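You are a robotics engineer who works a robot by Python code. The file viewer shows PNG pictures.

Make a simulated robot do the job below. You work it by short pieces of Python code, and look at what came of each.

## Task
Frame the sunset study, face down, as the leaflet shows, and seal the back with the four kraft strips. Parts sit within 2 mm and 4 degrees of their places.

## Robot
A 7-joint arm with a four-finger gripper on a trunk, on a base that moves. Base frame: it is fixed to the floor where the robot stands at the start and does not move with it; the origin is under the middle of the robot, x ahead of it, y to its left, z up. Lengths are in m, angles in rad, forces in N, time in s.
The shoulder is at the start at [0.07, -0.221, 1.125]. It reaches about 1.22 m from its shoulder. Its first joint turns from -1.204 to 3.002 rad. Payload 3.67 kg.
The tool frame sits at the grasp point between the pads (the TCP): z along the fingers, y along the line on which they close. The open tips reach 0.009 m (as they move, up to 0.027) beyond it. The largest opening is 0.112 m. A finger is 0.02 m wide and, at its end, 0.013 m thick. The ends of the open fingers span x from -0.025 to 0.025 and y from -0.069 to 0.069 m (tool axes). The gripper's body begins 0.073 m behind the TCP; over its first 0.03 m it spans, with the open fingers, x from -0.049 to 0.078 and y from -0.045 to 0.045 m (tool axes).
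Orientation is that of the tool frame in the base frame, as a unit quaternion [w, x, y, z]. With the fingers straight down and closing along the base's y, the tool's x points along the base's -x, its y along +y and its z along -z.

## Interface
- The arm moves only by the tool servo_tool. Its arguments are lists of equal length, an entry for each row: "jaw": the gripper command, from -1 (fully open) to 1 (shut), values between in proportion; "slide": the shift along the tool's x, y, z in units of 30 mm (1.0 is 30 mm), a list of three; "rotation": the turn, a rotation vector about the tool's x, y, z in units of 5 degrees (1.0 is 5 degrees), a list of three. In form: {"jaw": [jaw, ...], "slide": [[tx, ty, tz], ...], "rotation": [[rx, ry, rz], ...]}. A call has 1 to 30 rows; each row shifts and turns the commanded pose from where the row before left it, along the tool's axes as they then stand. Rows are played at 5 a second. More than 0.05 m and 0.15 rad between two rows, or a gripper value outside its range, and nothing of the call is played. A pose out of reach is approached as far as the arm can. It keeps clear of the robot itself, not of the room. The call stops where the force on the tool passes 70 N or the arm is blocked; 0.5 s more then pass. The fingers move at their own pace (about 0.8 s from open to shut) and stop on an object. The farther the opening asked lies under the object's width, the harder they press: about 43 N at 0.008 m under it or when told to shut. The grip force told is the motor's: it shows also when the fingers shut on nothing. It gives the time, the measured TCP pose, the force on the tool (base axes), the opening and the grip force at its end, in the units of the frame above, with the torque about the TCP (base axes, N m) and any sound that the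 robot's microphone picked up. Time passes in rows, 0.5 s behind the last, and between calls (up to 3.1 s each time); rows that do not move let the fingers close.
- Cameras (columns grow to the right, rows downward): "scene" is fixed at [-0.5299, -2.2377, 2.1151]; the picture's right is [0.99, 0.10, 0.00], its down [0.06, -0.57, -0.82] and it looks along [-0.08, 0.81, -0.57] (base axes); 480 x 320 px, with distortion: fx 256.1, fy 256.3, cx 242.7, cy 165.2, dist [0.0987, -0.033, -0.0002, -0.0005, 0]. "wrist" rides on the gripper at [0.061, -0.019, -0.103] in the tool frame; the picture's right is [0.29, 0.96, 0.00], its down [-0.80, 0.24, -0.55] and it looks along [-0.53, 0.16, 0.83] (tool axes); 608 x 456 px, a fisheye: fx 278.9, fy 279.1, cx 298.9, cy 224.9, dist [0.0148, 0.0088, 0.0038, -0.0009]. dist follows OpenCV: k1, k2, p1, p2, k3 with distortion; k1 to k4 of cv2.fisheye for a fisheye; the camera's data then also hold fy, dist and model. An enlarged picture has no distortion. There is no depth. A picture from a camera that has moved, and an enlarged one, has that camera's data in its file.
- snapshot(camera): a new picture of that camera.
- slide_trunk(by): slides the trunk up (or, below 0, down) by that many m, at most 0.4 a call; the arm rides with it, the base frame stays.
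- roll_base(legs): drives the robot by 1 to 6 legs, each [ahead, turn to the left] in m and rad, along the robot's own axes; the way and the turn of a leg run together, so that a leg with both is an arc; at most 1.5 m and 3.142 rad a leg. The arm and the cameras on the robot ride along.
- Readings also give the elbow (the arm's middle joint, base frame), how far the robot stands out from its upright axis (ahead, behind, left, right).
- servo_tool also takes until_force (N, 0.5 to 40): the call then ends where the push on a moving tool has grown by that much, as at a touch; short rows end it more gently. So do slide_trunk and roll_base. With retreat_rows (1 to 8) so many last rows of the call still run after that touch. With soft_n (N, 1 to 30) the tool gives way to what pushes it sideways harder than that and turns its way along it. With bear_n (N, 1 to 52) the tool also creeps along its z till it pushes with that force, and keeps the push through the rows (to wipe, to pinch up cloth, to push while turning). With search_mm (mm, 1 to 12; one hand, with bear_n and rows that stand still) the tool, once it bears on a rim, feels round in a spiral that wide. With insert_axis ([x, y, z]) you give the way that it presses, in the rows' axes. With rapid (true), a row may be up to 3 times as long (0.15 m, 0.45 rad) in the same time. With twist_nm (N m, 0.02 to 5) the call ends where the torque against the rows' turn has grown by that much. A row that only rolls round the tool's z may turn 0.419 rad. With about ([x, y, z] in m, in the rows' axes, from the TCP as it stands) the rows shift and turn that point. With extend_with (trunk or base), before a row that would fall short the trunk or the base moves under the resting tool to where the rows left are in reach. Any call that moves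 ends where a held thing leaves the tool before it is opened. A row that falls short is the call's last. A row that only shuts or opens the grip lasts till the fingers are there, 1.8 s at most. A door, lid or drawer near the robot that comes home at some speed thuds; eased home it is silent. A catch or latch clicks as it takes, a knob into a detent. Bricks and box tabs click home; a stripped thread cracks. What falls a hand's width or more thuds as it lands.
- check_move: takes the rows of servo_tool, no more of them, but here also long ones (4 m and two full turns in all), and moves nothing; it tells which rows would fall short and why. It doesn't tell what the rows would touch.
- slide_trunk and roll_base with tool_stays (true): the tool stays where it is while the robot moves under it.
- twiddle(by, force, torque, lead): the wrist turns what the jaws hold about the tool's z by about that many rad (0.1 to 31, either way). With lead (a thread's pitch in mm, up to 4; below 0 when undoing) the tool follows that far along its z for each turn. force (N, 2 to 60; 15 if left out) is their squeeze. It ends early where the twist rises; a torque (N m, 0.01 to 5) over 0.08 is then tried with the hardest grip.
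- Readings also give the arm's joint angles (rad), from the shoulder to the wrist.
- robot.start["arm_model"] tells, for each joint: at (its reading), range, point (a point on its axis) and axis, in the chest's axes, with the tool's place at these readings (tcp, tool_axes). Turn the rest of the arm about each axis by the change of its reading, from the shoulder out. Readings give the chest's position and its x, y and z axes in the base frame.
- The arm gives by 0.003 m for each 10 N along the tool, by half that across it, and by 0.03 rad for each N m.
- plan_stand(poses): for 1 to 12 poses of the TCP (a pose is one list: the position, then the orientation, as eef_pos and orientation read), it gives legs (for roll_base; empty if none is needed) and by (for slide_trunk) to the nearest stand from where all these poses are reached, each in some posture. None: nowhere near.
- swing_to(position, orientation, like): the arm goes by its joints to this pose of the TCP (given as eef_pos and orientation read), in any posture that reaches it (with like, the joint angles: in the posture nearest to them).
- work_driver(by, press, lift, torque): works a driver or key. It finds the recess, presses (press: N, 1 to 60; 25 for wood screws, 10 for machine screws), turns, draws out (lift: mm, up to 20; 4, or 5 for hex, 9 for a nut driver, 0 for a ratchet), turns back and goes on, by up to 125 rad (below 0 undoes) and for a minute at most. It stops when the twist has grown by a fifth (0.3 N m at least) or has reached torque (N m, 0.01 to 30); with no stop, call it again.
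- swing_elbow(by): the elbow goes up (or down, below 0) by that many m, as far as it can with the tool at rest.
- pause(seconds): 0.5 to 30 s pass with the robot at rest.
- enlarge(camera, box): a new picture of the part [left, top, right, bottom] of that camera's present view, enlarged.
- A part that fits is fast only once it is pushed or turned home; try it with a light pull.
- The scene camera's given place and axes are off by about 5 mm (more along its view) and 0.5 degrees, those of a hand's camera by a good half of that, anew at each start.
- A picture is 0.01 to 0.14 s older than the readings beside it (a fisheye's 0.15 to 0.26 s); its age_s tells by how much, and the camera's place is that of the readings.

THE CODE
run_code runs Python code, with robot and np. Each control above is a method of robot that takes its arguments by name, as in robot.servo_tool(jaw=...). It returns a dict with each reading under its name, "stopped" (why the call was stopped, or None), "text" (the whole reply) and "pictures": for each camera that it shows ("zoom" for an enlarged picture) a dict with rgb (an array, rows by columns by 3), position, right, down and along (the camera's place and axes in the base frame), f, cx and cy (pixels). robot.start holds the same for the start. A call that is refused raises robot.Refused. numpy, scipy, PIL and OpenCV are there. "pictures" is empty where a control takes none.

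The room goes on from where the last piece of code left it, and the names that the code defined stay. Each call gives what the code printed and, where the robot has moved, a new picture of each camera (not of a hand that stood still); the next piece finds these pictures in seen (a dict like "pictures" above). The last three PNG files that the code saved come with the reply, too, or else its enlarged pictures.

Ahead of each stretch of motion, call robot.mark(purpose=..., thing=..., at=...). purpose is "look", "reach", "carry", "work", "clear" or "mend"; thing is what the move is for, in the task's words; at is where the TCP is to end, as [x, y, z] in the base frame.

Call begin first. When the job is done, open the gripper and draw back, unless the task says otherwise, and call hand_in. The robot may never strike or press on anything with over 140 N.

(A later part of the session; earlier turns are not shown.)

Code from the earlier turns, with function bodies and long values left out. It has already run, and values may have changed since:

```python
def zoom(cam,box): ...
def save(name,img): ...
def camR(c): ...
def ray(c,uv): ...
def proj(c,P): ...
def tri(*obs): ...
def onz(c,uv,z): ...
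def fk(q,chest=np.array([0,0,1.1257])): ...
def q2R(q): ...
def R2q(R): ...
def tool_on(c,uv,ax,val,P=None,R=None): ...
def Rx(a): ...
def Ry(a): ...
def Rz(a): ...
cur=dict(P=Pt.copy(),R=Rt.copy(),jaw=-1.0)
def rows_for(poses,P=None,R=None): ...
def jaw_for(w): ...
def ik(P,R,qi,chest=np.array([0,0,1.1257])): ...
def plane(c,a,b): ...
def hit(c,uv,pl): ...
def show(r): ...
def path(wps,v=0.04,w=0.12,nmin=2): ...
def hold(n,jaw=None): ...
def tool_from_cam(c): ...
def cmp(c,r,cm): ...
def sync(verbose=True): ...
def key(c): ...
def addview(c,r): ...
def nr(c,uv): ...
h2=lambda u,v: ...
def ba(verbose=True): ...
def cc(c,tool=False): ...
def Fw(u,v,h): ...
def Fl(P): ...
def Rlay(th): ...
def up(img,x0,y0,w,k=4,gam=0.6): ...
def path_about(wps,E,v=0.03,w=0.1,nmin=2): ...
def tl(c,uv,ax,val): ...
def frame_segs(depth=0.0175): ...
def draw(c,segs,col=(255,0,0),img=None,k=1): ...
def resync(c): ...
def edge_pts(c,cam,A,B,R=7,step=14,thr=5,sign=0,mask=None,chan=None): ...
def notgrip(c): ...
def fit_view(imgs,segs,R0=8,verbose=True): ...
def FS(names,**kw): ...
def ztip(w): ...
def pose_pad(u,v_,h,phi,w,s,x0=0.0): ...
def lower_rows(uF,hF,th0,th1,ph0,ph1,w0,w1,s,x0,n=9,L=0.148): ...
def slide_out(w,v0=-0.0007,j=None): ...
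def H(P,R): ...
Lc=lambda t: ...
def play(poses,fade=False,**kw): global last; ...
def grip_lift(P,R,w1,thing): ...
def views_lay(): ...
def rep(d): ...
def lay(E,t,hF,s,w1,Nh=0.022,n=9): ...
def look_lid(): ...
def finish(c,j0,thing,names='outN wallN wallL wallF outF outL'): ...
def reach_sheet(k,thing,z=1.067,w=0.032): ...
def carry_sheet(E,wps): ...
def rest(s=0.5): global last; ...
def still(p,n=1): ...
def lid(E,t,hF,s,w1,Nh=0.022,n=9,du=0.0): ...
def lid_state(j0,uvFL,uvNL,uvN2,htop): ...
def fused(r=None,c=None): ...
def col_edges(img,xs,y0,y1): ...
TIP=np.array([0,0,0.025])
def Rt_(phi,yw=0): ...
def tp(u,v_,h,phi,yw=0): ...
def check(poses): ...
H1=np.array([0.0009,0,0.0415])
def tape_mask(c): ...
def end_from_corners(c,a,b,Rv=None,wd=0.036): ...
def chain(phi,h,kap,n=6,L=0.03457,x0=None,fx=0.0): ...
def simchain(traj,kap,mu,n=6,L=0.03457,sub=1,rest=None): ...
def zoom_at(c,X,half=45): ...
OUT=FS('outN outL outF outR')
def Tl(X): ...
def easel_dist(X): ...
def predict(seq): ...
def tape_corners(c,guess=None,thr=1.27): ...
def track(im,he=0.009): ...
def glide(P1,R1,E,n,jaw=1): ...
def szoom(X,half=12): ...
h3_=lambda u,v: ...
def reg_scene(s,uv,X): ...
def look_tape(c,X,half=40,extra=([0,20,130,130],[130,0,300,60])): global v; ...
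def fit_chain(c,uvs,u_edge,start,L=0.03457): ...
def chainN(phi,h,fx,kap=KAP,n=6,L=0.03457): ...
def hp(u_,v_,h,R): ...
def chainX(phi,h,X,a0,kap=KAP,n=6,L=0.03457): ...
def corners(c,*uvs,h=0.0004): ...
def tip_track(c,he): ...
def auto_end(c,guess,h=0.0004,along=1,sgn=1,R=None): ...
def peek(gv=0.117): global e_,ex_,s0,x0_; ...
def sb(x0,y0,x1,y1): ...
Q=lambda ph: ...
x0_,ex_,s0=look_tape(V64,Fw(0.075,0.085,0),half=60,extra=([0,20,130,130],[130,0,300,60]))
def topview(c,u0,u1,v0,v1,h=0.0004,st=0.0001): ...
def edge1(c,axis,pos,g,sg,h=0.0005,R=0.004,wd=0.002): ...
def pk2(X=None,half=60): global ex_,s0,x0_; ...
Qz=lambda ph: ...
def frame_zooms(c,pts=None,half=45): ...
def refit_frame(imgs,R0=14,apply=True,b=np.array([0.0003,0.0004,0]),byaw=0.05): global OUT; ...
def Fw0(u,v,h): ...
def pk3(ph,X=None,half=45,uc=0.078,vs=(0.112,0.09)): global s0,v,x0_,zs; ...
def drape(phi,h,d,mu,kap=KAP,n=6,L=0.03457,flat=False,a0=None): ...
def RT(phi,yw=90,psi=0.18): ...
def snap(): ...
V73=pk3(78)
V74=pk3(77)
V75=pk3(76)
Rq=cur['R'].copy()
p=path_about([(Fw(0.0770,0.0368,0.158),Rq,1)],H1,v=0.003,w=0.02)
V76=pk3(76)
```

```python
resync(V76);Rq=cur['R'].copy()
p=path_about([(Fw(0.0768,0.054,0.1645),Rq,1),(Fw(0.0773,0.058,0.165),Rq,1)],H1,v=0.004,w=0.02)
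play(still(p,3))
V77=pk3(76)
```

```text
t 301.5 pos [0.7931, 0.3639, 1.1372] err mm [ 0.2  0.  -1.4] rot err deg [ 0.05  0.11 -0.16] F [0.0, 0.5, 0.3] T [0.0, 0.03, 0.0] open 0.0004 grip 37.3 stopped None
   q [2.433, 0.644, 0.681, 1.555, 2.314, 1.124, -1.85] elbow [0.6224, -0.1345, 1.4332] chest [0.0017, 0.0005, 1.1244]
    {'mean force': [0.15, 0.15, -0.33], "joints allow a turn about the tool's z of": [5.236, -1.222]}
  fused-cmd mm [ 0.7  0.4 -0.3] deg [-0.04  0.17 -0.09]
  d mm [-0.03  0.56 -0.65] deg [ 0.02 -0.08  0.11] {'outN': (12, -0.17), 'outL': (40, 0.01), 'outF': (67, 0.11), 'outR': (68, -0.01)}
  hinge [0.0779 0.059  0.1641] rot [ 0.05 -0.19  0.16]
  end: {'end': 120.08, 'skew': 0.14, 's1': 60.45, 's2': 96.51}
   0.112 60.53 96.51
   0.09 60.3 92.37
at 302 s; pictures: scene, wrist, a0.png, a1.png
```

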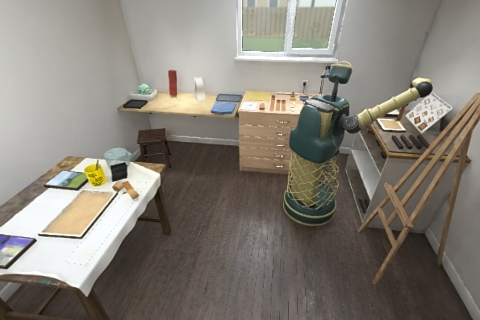

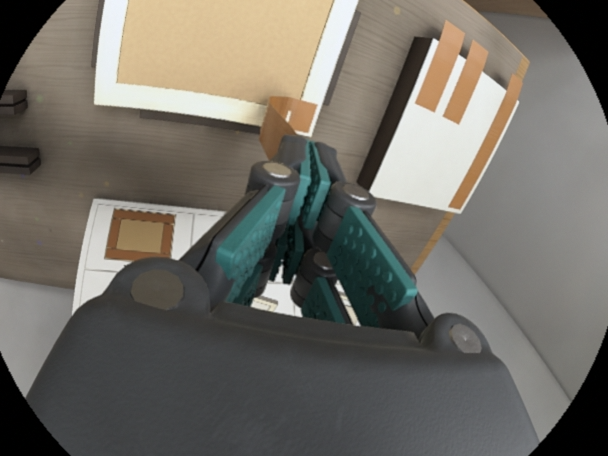

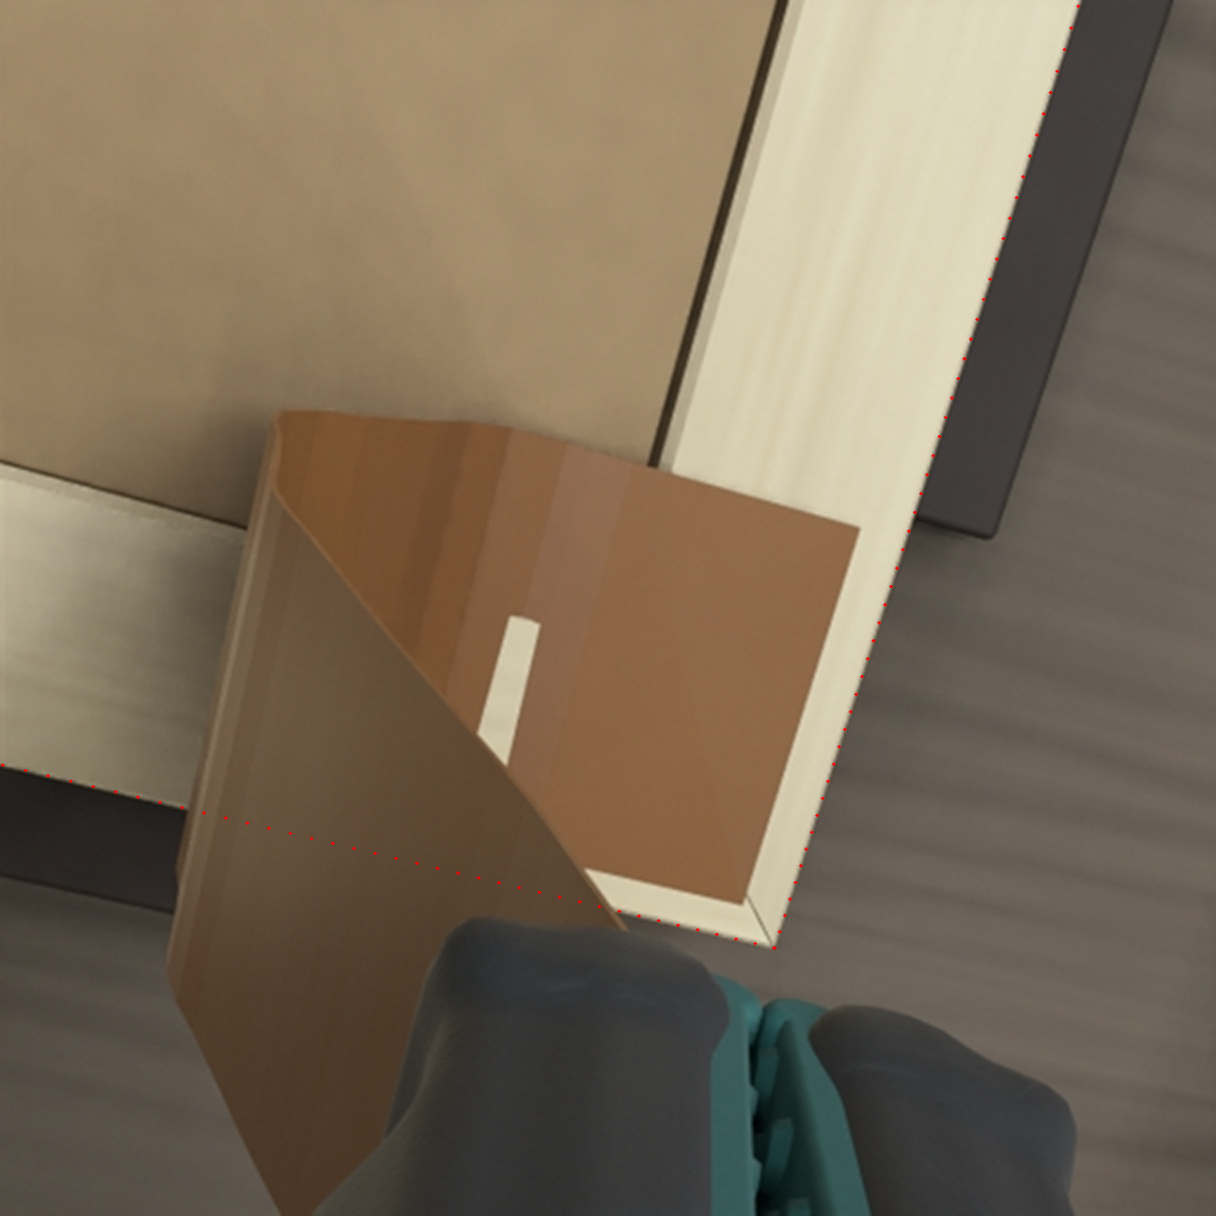

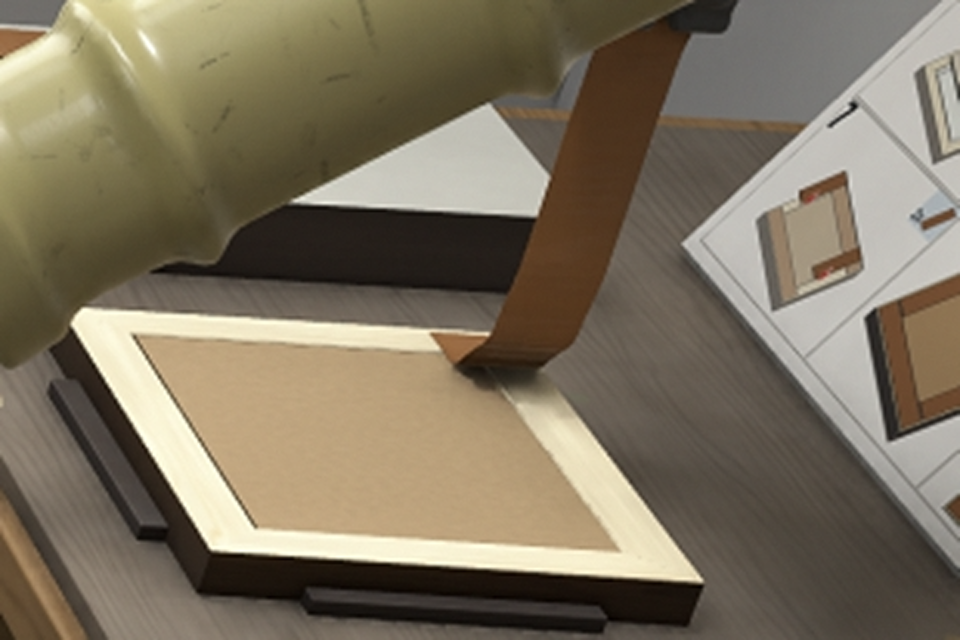

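```python
resync(V77);Rq=cur['R'].copy()
p=path_about([(Fw(0.0770,0.056,0.162),Rq,1)],H1,v=0.002,w=0.02)
play(still(p,3))
V78=pk3(76)
```

```text
t 303.0 pos [0.7936, 0.3615, 1.1369] err mm [ 1.  -0.4  1.3] rot err deg [-0.04 -0.08 -0.19] F [-0.2, -0.7, -0.4] T [-0.02, -0.01, -0.03] open 0.0004 grip 36.7 stopped None
   q [2.436, 0.649, 0.679, 1.564, 2.309, 1.121, -1.847] elbow [0.6195, -0.1337, 1.4311] chest [0.0017, 0.0005, 1.1244]
    {'mean force': [0.34, -0.34, 0.05], "joints allow a turn about the tool's z of": [5.236, -1.222]}
  fused-cmd mm [0.8 0.3 1.2] deg [-0.09 -0.01 -0.14]
  d mm [-0.16 -0.12 -0.69] deg [ 0.02 -0.05  0.11] {'outN': (11, -0.04), 'outL': (61, -0.02), 'outF': (39, -0.01), 'outR': (67, 0.0)}
  hinge [0.0777 0.0562 0.1625] rot [-0.01 -0.25  0.14]
  end: {'end': 120.46, 'skew': 0.16, 's1': 60.43, 's2': 96.5}
   0.112 60.52 96.49
   0.09 60.39 92.54
at 303 s; pictures: scene, wrist, a0.png, a1.png
```

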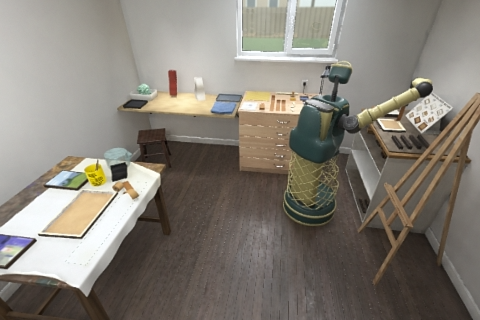

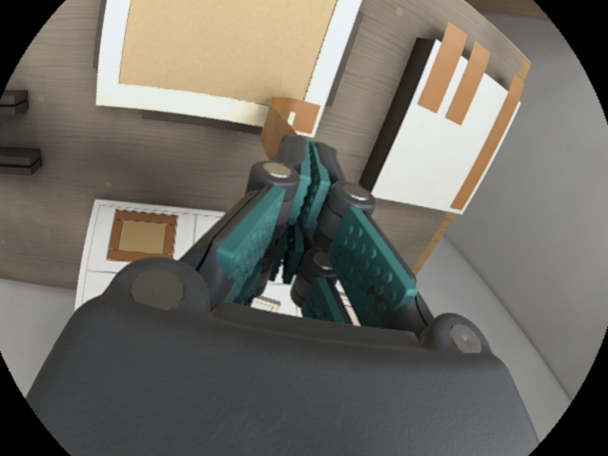

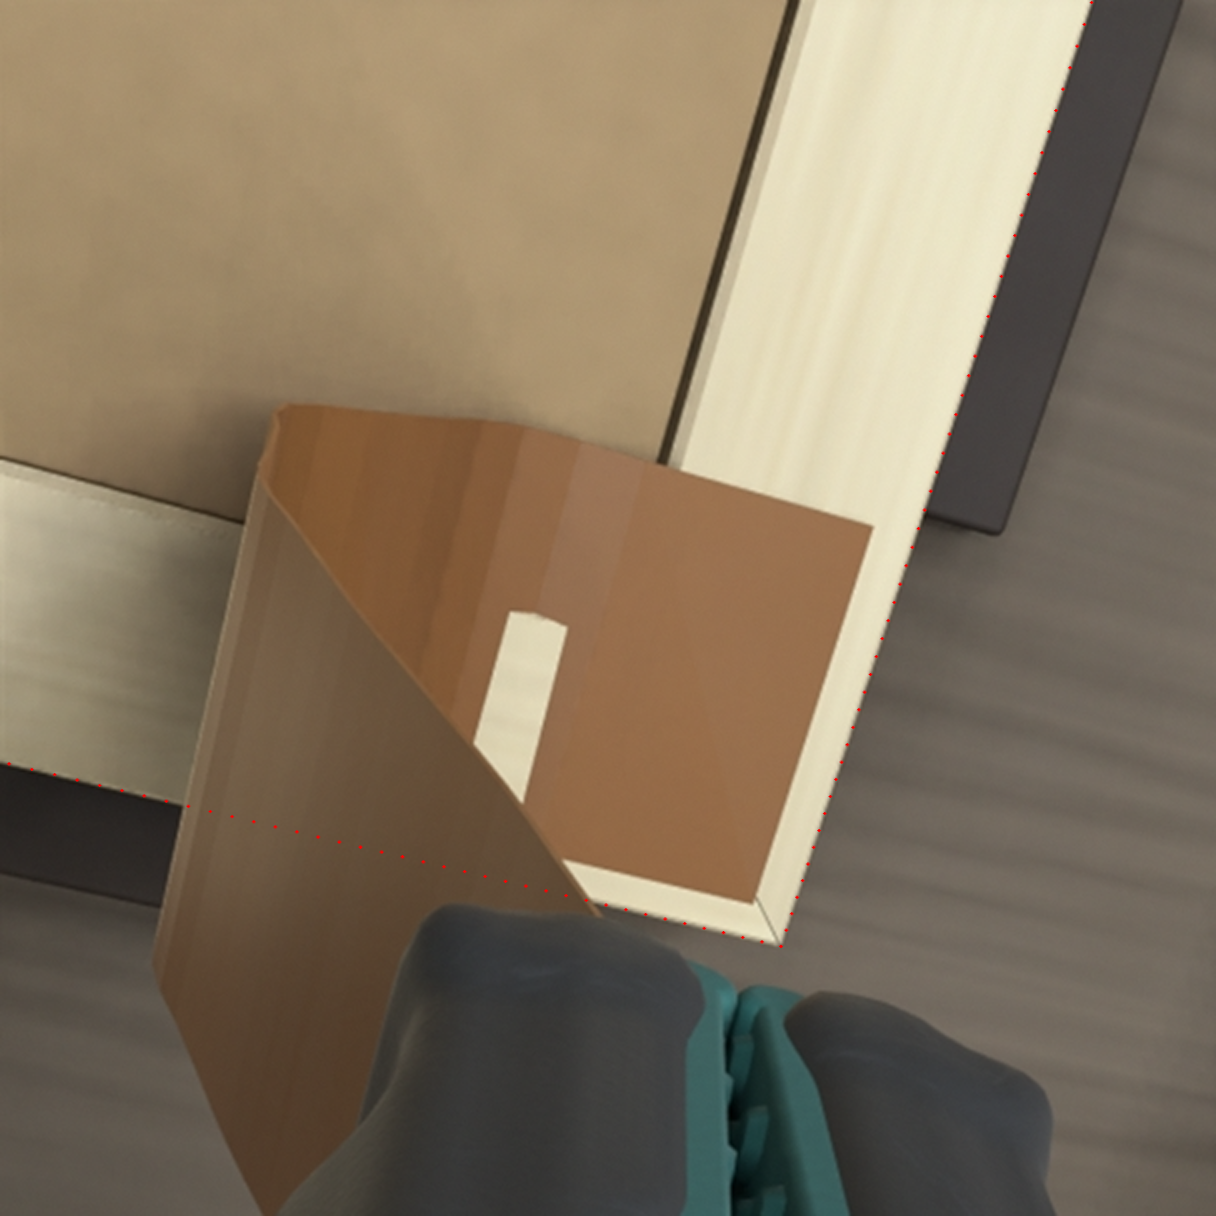

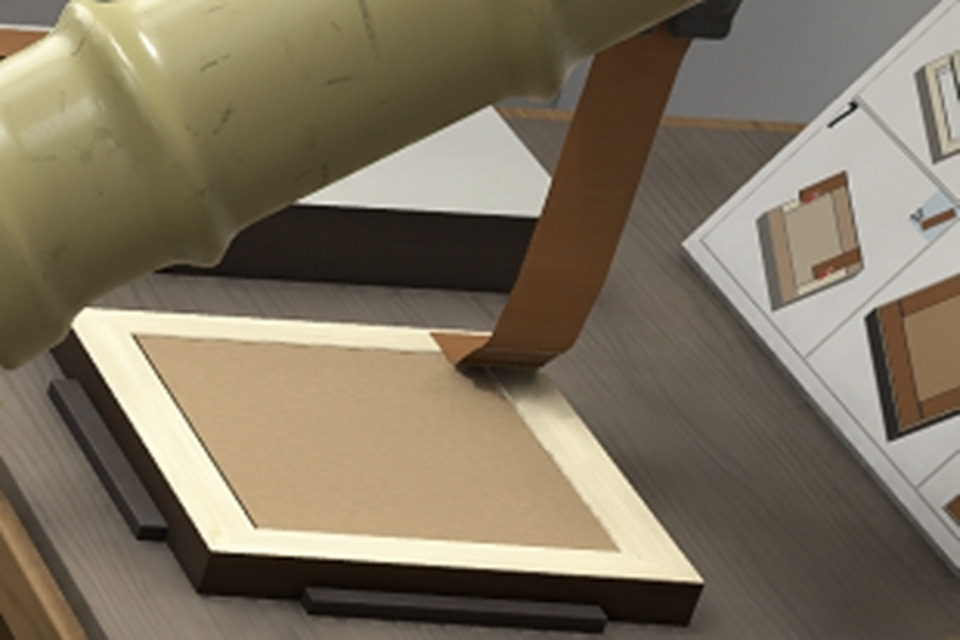

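```python
dRq=cur['R']@RT(76).T
p=path_about([(Fw(0.0766,0.040,0.149),Ry(0.1)@Rz(-0.1)@dRq@RT(75),1)],H1,v=0.003,w=0.02)
play(still(p,3))
V79=pk3(75)
```

```text
t 305.5 pos [0.7919, 0.3426, 1.1229] err mm [ 0.5 -2.6  0.5] rot err deg [ 0.12  0.18 -0.05] F [-0.9, -0.7, 0.1] T [0.0, -0.09, -0.04] open 0.0004 grip 37.4 stopped None
   q [2.447, 0.691, 0.667, 1.613, 2.286, 1.089, -1.838] elbow [0.6264, -0.158, 1.4262] chest [0.0018, 0.0005, 1.1244]
    {'mean force': [0.07, -0.15, 0.03], "joints allow a turn about the tool's z of": [5.236, -1.222]}
  fused-cmd mm [ 0.9 -1.3  1.4] deg [ 0.04  0.15 -0.13]
  d mm [ 0.06  0.68 -0.42] deg [-0.01 -0.01  0.1 ] {'outL': (73, 0.0), 'outF': (44, 0.03), 'outR': (58, -0.0)}
  hinge [0.0775 0.0395 0.15  ] rot [0.09 0.05 0.03]
  end: {'end': 120.78, 'skew': -0.11, 's1': 59.58, 's2': 95.64}
   0.112 59.65 95.62
   0.09 59.43 95.6
at 306 s; pictures: scene, wrist, a0.png, a1.png
```

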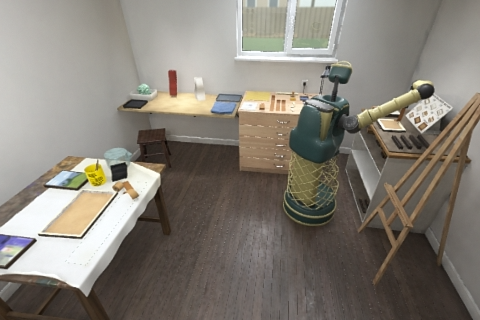

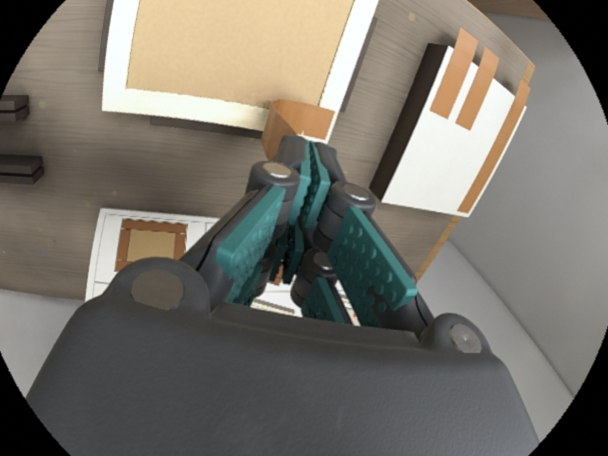

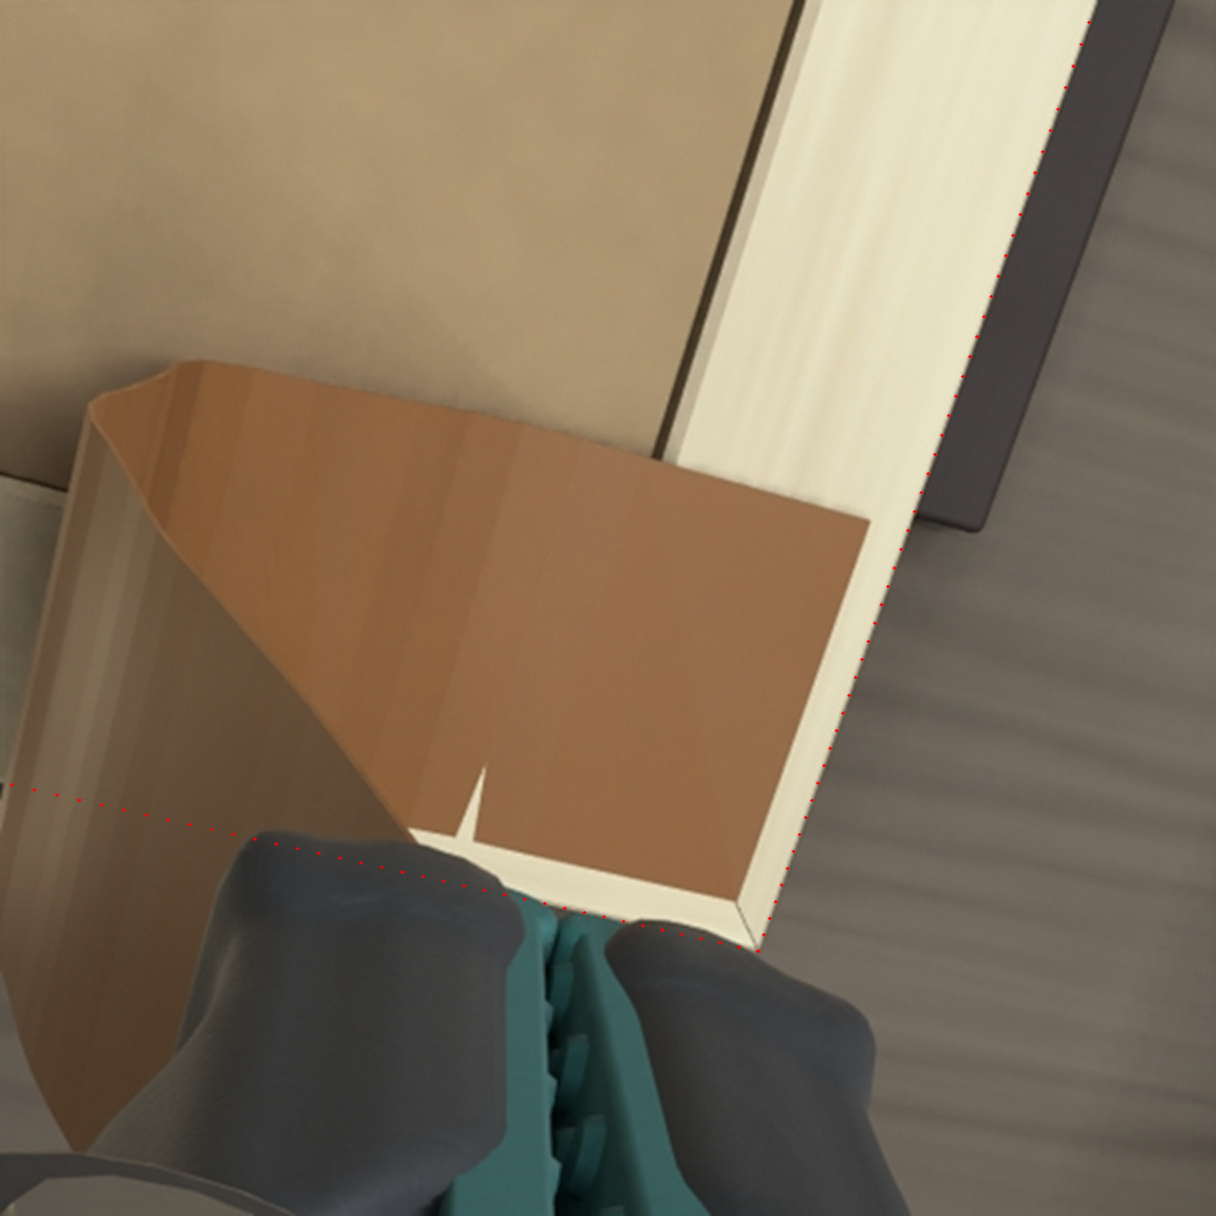

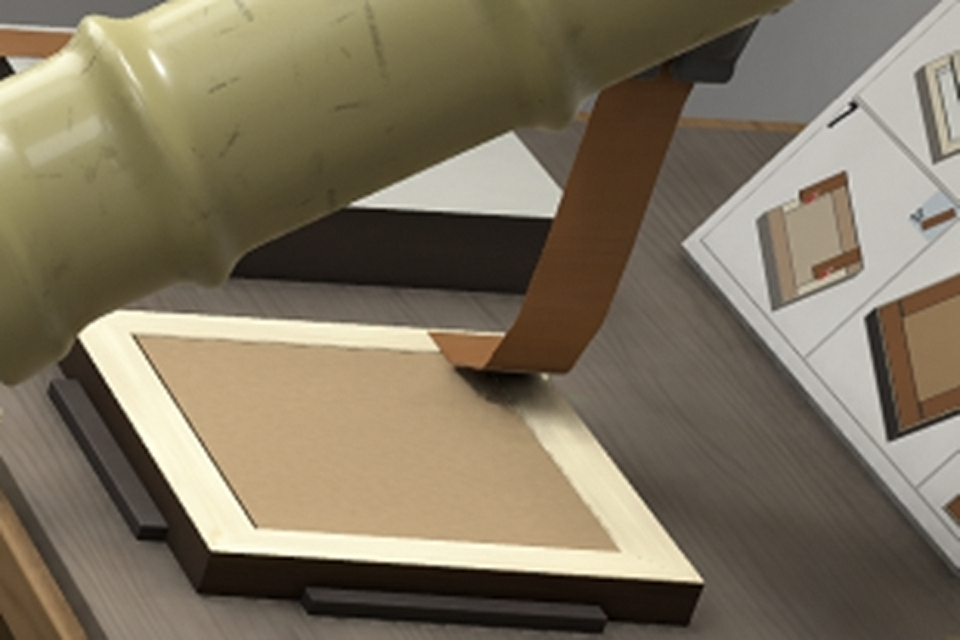

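```python
dRq=cur['R']@RT(75).T;E0=0.1208
p=path_about([(Fw(0.0766,E0-0.096,0.14),dRq@RT(74),1),(Fw(0.0765,E0-0.115,0.12),dRq@RT(72),1)],H1,v=0.004,w=0.02)
play(still(p,3))
V80=pk3(72,vs=(0.112,0.09,0.07))
```

```text
t 308.8 pos [0.7909, 0.3075, 1.0933] err mm [ 1.5 -1.5  0.5] rot err deg [-0.1   0.06 -0.2 ] F [0.5, 0.0, 0.2] T [0.03, -0.07, -0.03] open 0.0004 grip 37.3 stopped None
   q [2.477, 0.78, 0.623, 1.717, 2.232, 1.009, -1.827] elbow [0.6299, -0.2067, 1.4092] chest [0.0019, -0.0013, 1.1252]
    {'mean force': [0.31, -0.23, 0.22], "joints allow a turn about the tool's z of": [5.236, -1.222]}
  fused-cmd mm [ 1.1 -1.2  0.8] deg [-0.23  0.1  -0.26]
  d mm [-0.68  0.66 -0.33] deg [ 0.01 -0.03  0.07] {'outL': (105, -0.01), 'outF': (62, 0.01), 'outR': (21, 0.01)}
  hinge [0.077  0.0051 0.1204] rot [-0.17 -0.02 -0.13]
  end: {'end': 120.88, 'skew': -0.25, 's1': 59.68, 's2': 95.78}
   0.112 59.74 95.75
   0.09 59.46 98.63
   0.07 59.61 97.37
at 309 s; pictures: scene, wrist, a0.png, a1.png
```

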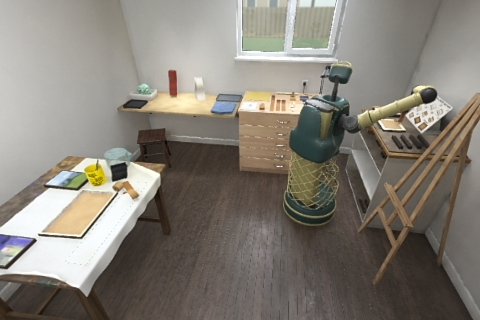

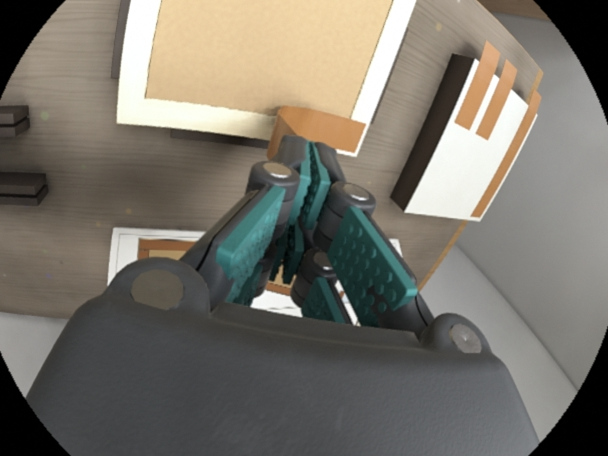

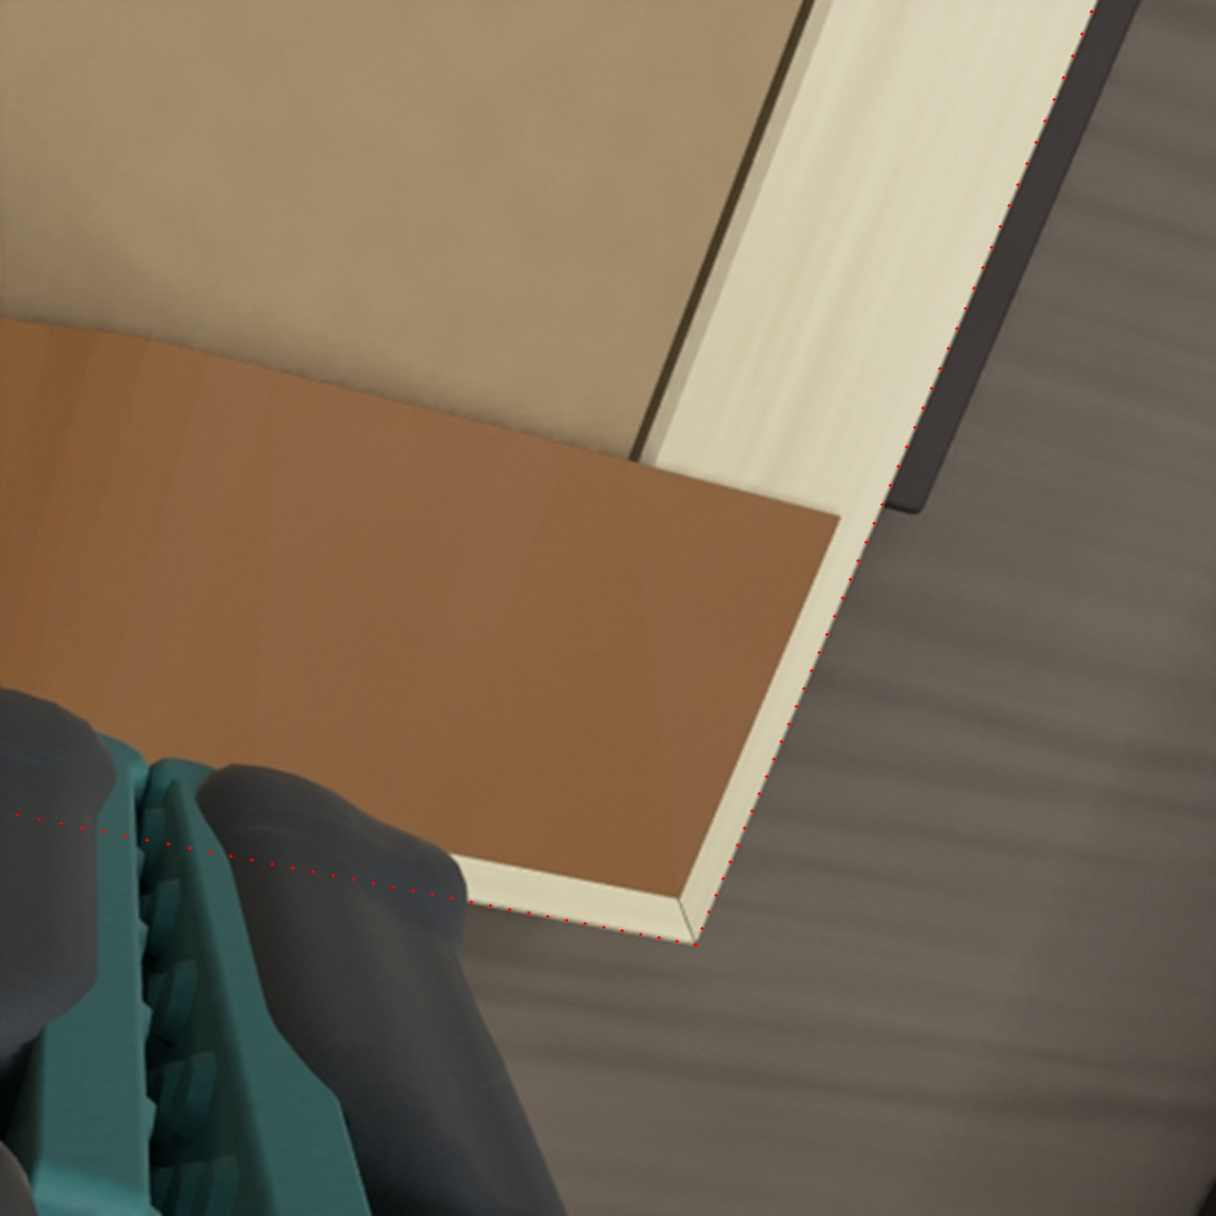

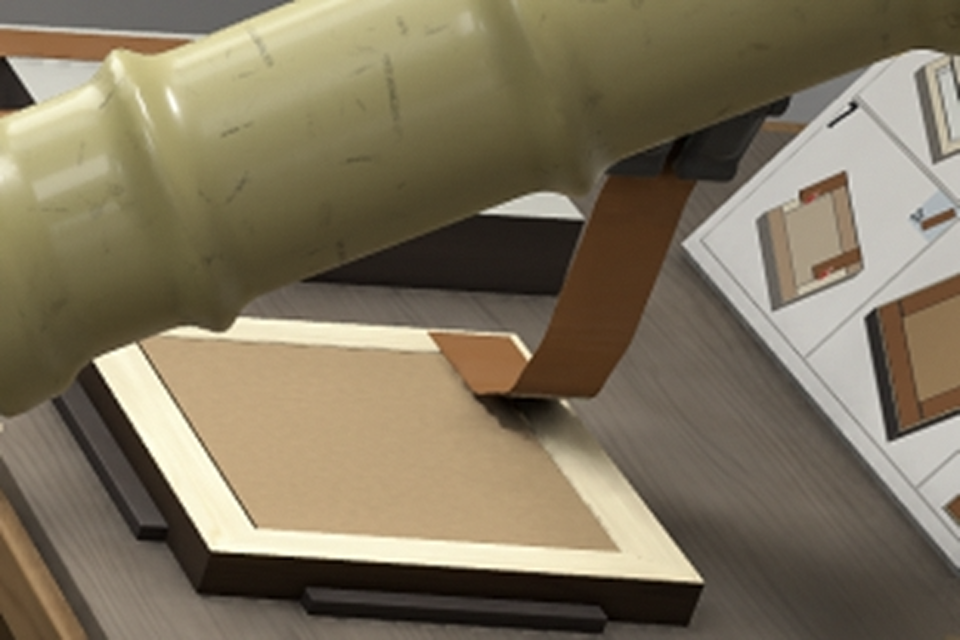

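```python
p=path_about([(Fw(0.0765,E0-0.138,0.10),Rz(0.04)@dRq@RT(70),1),(Fw(0.0765,E0-0.157,0.08),Rz(0.08)@dRq@RT(68),1),(Fw(0.0765,E0-0.180,0.052),Rz(0.12)@dRq@RT(65),1)],H1,v=0.006,w=0.02)
predict(p)
play(still(p,3))
V81=pk3(65,X=Fw(0.078,0.06,0),half=55,vs=(0.112,0.09,0.06,0.03))
```

```text
[ 2.52  0.98  0.53  1.89  2.09  0.84 -1.83] 0.0 [ 0.634 -0.294  1.355] easel 0.227
t 313.1 pos [0.7857, 0.2377, 1.025] err mm [-0.2 -1.7  2.1] rot err deg [-0.1  -0.04 -0.04] F [0.1, 0.1, 0.0] T [0.01, -0.07, -0.17] open 0.0004 grip 36.8 stopped None
   q [2.525, 0.983, 0.524, 1.892, 2.094, 0.846, -1.831] elbow [0.6342, -0.2944, 1.3501] chest [0.0007, -0.0007, 1.1225]
    {'mean force': [0.09, -0.1, -0.22], "joints allow a turn about the tool's z of": [5.411, -1.222]}
  fused-cmd mm [ 0.3 -1.7  1.9] deg [-0.14  0.05 -0.1 ]
  d mm [-0.35  0.73 -0.81] deg [-0.01 -0.19 -0.03] {'outN': (20, 0.21), 'outL': (127, -0.0), 'outF': (62, -0.16), 'outR': (64, 0.01)}
  hinge [ 0.0766 -0.0603  0.0531] rot [-0.1  -0.22  0.05]
  end: {'end': 120.78, 'skew': -0.3, 's1': 59.42, 's2': 95.49}
   0.112 59.53 95.44
   0.09 59.03 95.51
   0.06 59.7 96.33
   0.03 59.67 96.05
at 313 s; pictures: scene, wrist, a0.png, a1.png
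```

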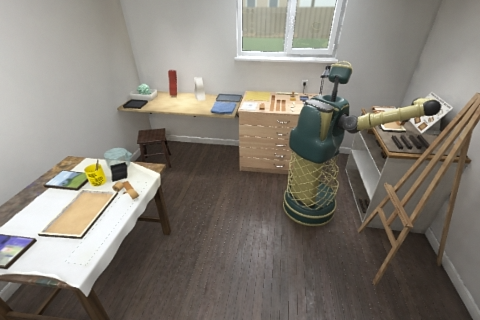

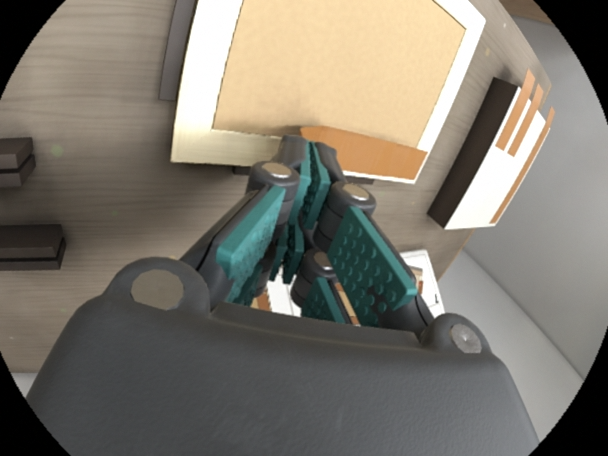

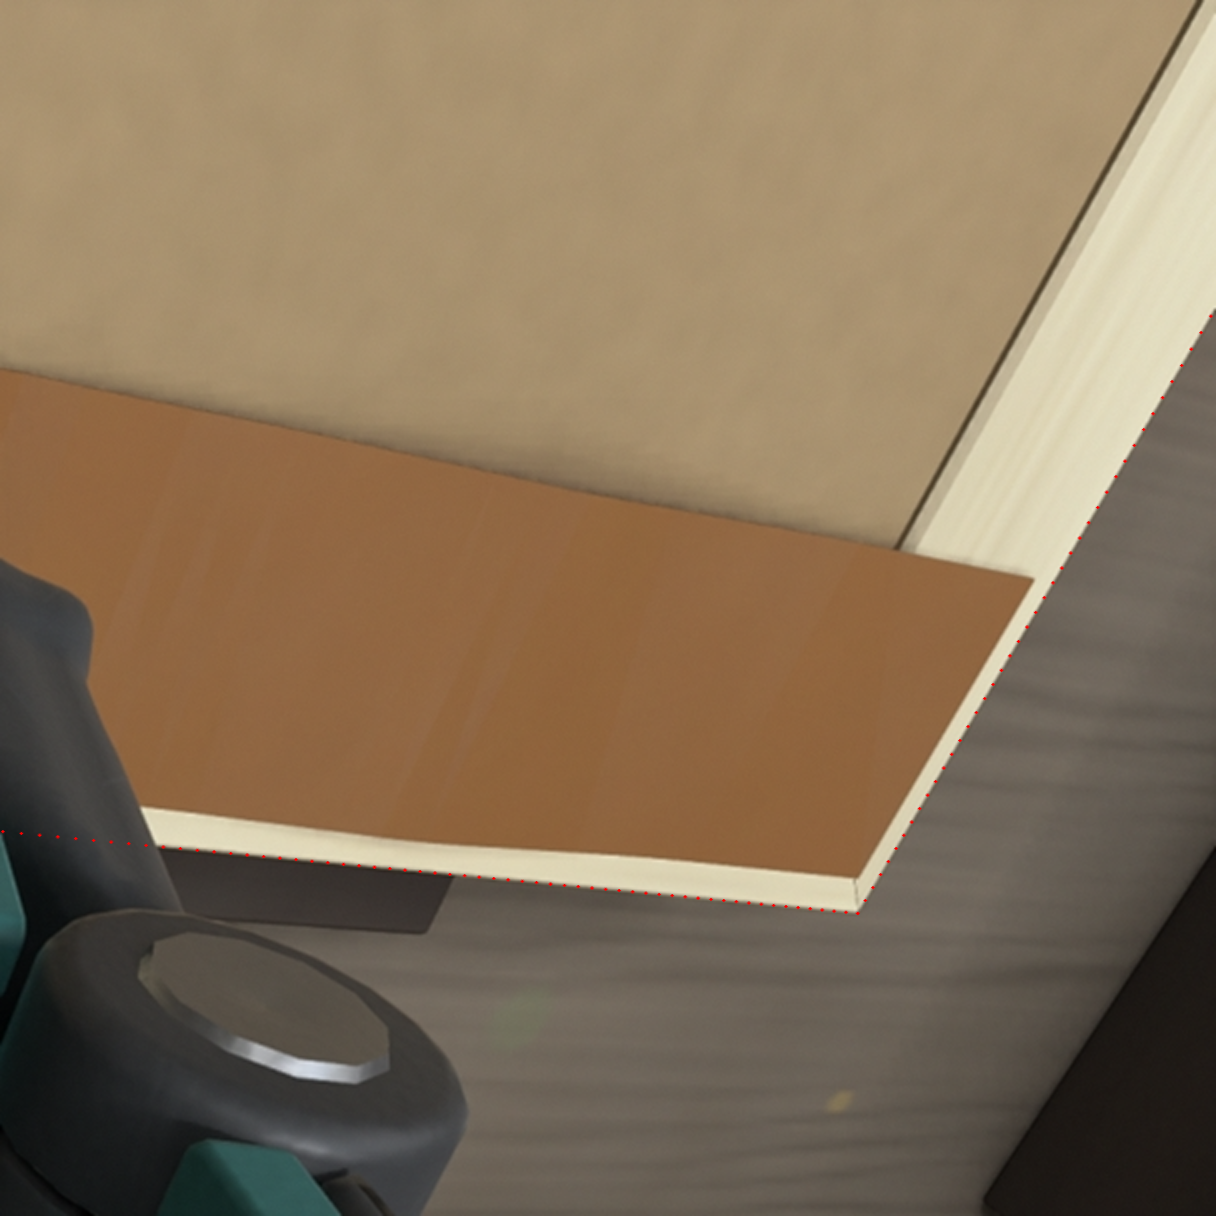

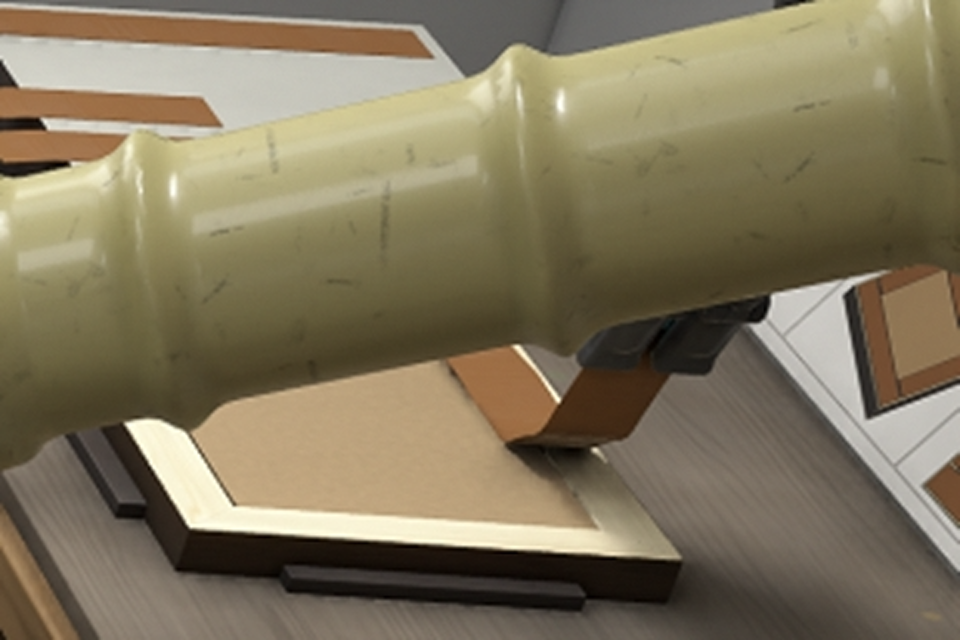

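```python
Rq=Rz(0.05)@dRq@RT(64)
p=path_about([(Fw(0.0764,E0-0.1915,0.034),Rq,1)],H1,v=0.006,w=0.02)
jo=jaw_for(0.012)
p=still(p,1)+[(p[-1][0],p[-1][1],jo)]*3
predict(p);play(p)
robot.mark(purpose='clear',thing='long kraft strip',at=[float(x) for x in Fw(0.077,-0.126,0.022)-Rq@TIP])
p=path_about([(Fw(0.077,-0.095,0.032),RT(65),jo),(Fw(0.077,-0.108,0.021),RT(67),jo),(Fw(0.077,-0.126,0.020),RT(72),jo)],TIP,v=0.008,w=0.03)
predict(p);play(still(p,2))
V82=pk3(72,X=Fw(0.078,-0.085,0),half=60,vs=())
```

```text
[ 2.52  1.01  0.5   1.92  2.06  0.81 -1.83] 0.0 [ 0.635 -0.307  1.342] easel 0.211
t 315.4 pos [0.7874, 0.2257, 1.0041] err mm [ 2.3 -1.6 -0.5] rot err deg [ 0.32  0.22 -0.03] F [-0.2, -0.9, 0.2] T [0.0, 0.01, 0.03] open 0.0122 grip 0.0 stopped None
   q [2.519, 1.023, 0.51, 1.913, 2.066, 0.817, -1.84] elbow [0.6353, -0.3108, 1.3382] chest [0.0007, -0.0008, 1.1225]
    {'mean force': [-0.7, 0.31, 0.02], "joints allow a turn about the tool's z of": [5.411, -1.222]}
   [ 2.55  1.02  0.43  1.94  2.02  0.91 -1.82] 0.0 [ 0.63  -0.316  1.345] easel 0.205
t 317.9 pos [0.7829, 0.181, 0.9776] err mm [ 0.4 -1.5  0.5] rot err deg [-0.04 -0.01 -0.26] F [-0.3, -0.2, -0.6] T [0.0, -0.01, -0.03] open 0.0122 grip 0.0 stopped None
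   q [2.569, 1.014, 0.417, 1.941, 2.026, 0.908, -1.819] elbow [0.6288, -0.3152, 1.3467] chest [0.0007, -0.0007, 1.1224]
    {'mean force': [-0.01, -0.18, -0.32], "joints allow a turn about the tool's z of": [5.411, -1.222]}
  fused-cmd mm [ 0.3 -1.3  0.8] deg [-0.16 -0.01 -0.28]
  d mm [-0.12  0.58  0.21] deg [-0.01 -0.04  0.02] {'outN': (73, 0.13), 'outL': (109, -0.05), 'outF': (56, -0.17), 'outR': (51, 0.0)}
  hinge [ 0.0764 -0.1217  0.0052] rot [-0.18 -0.05 -0.26]
  end: {'end': 125.95, 'skew': 73.12, 's1': 58.98, 's2': 83.9}
at 318 s; pictures: scene, wrist, a0.png, a1.png
```

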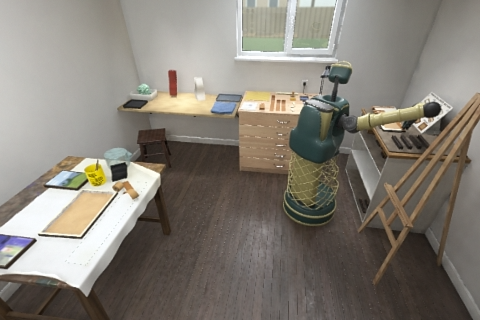

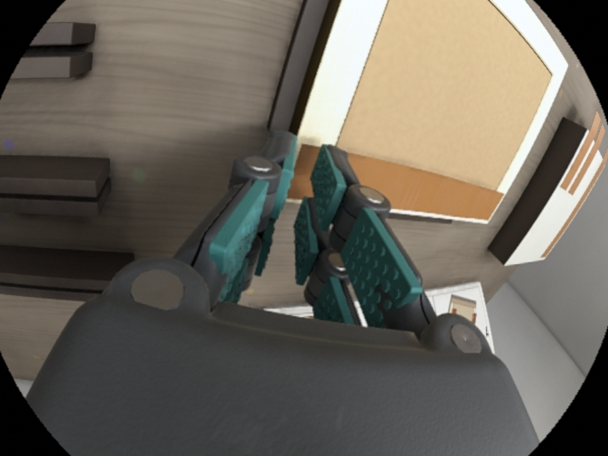

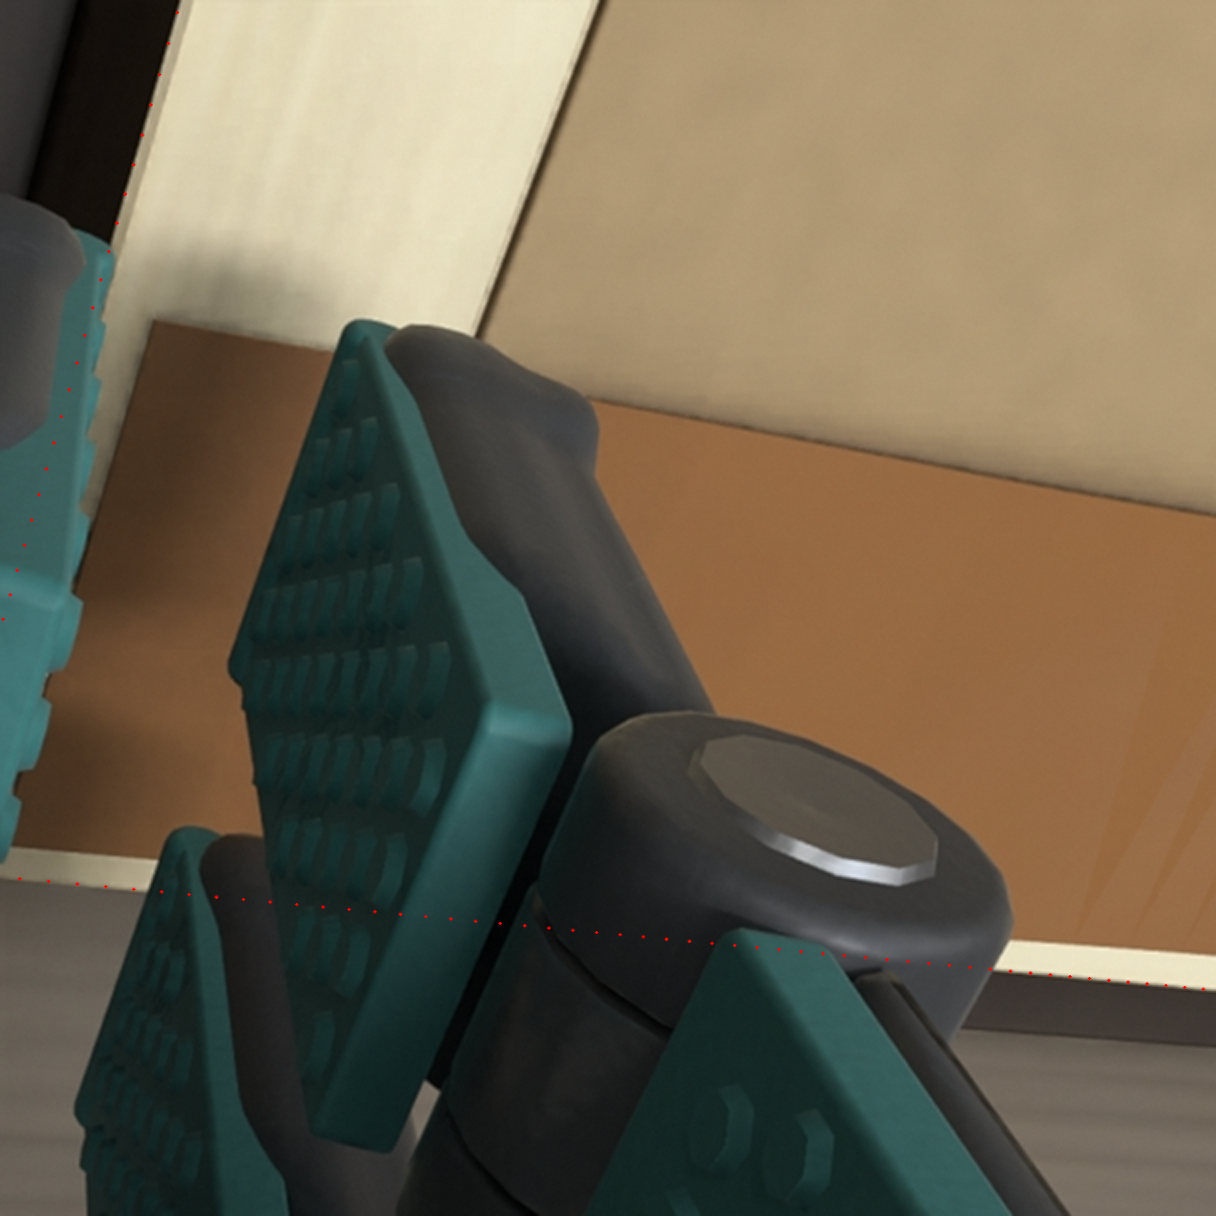

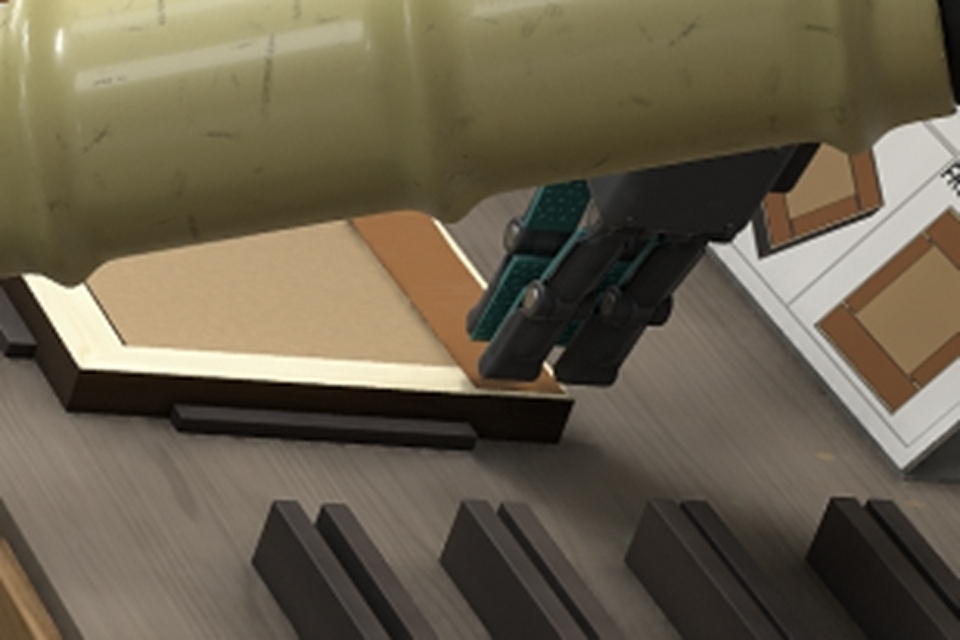

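```python
print('end',[edge1(x0_,1,u_,-0.121,-1,h=0.0003,R=0.003) for u_ in (0.062,0.066,0.07)])
print('near',[(vv,edge1(x0_,0,vv,0.06,-1,h=0.0001)) for vv in (-0.117,-0.112,-0.08,-0.06,-0.04)])
print('far',[(vv,edge1(x0_,0,vv,0.096,1,R=0.003),edge1(x0_,0,vv,0.1,-1,h=0,R=0.003)) for vv in (-0.115,-0.11,0.0,0.01)])
z2=zoom_at(V82,Fw(0.078,0.06,0),55)
print('near',[(vv,edge1(z2,0,vv,0.06,-1,h=0.0001)) for vv in (0.02,0.035,0.05,0.07,0.09,0.112)])
print('far',[(vv,edge1(z2,0,vv,0.096,1,R=0.003),edge1(z2,0,vv,0.1,-1,h=0,R=0.003)) for vv in (0.02,0.035,0.05,0.07,0.09,0.112)])
save('a0.png',draw(z2,OUT.values(),k=2))
p=path_about([(Fw(0.078,-0.104,0.008),Rt_(90,90),1)],TIP,v=0.01,w=0.06);predict(p)
```

```text
end [-121.42, -121.4, -121.38]
near [(-0.117, 61.16), (-0.112, 61.09), (-0.08, 60.57), (-0.06, 60.54), (-0.04, 60.35)]
far [(-0.115, 97.13, 99.89), (-0.11, 97.09, 99.89), (0.0, 93.2, 97.2), (0.01, 93.2, 97.2)]
near [(0.02, 59.66), (0.035, 59.69), (0.05, 59.75), (0.07, 59.39), (0.09, 58.84), (0.112, 59.28)]
far [(0.02, 96.0, 99.8), (0.035, 96.24, 99.79), (0.05, 96.49, 99.76), (0.07, 95.95, 99.7), (0.09, 95.32, 99.7), (0.112, 95.19, 99.65)]
   [ 2.44  0.77  0.45  1.82  2.1   1.08 -1.79] 0.0 [ 0.638 -0.195  1.398] easel 0.33
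at 318 s; pictures: a0.png
```

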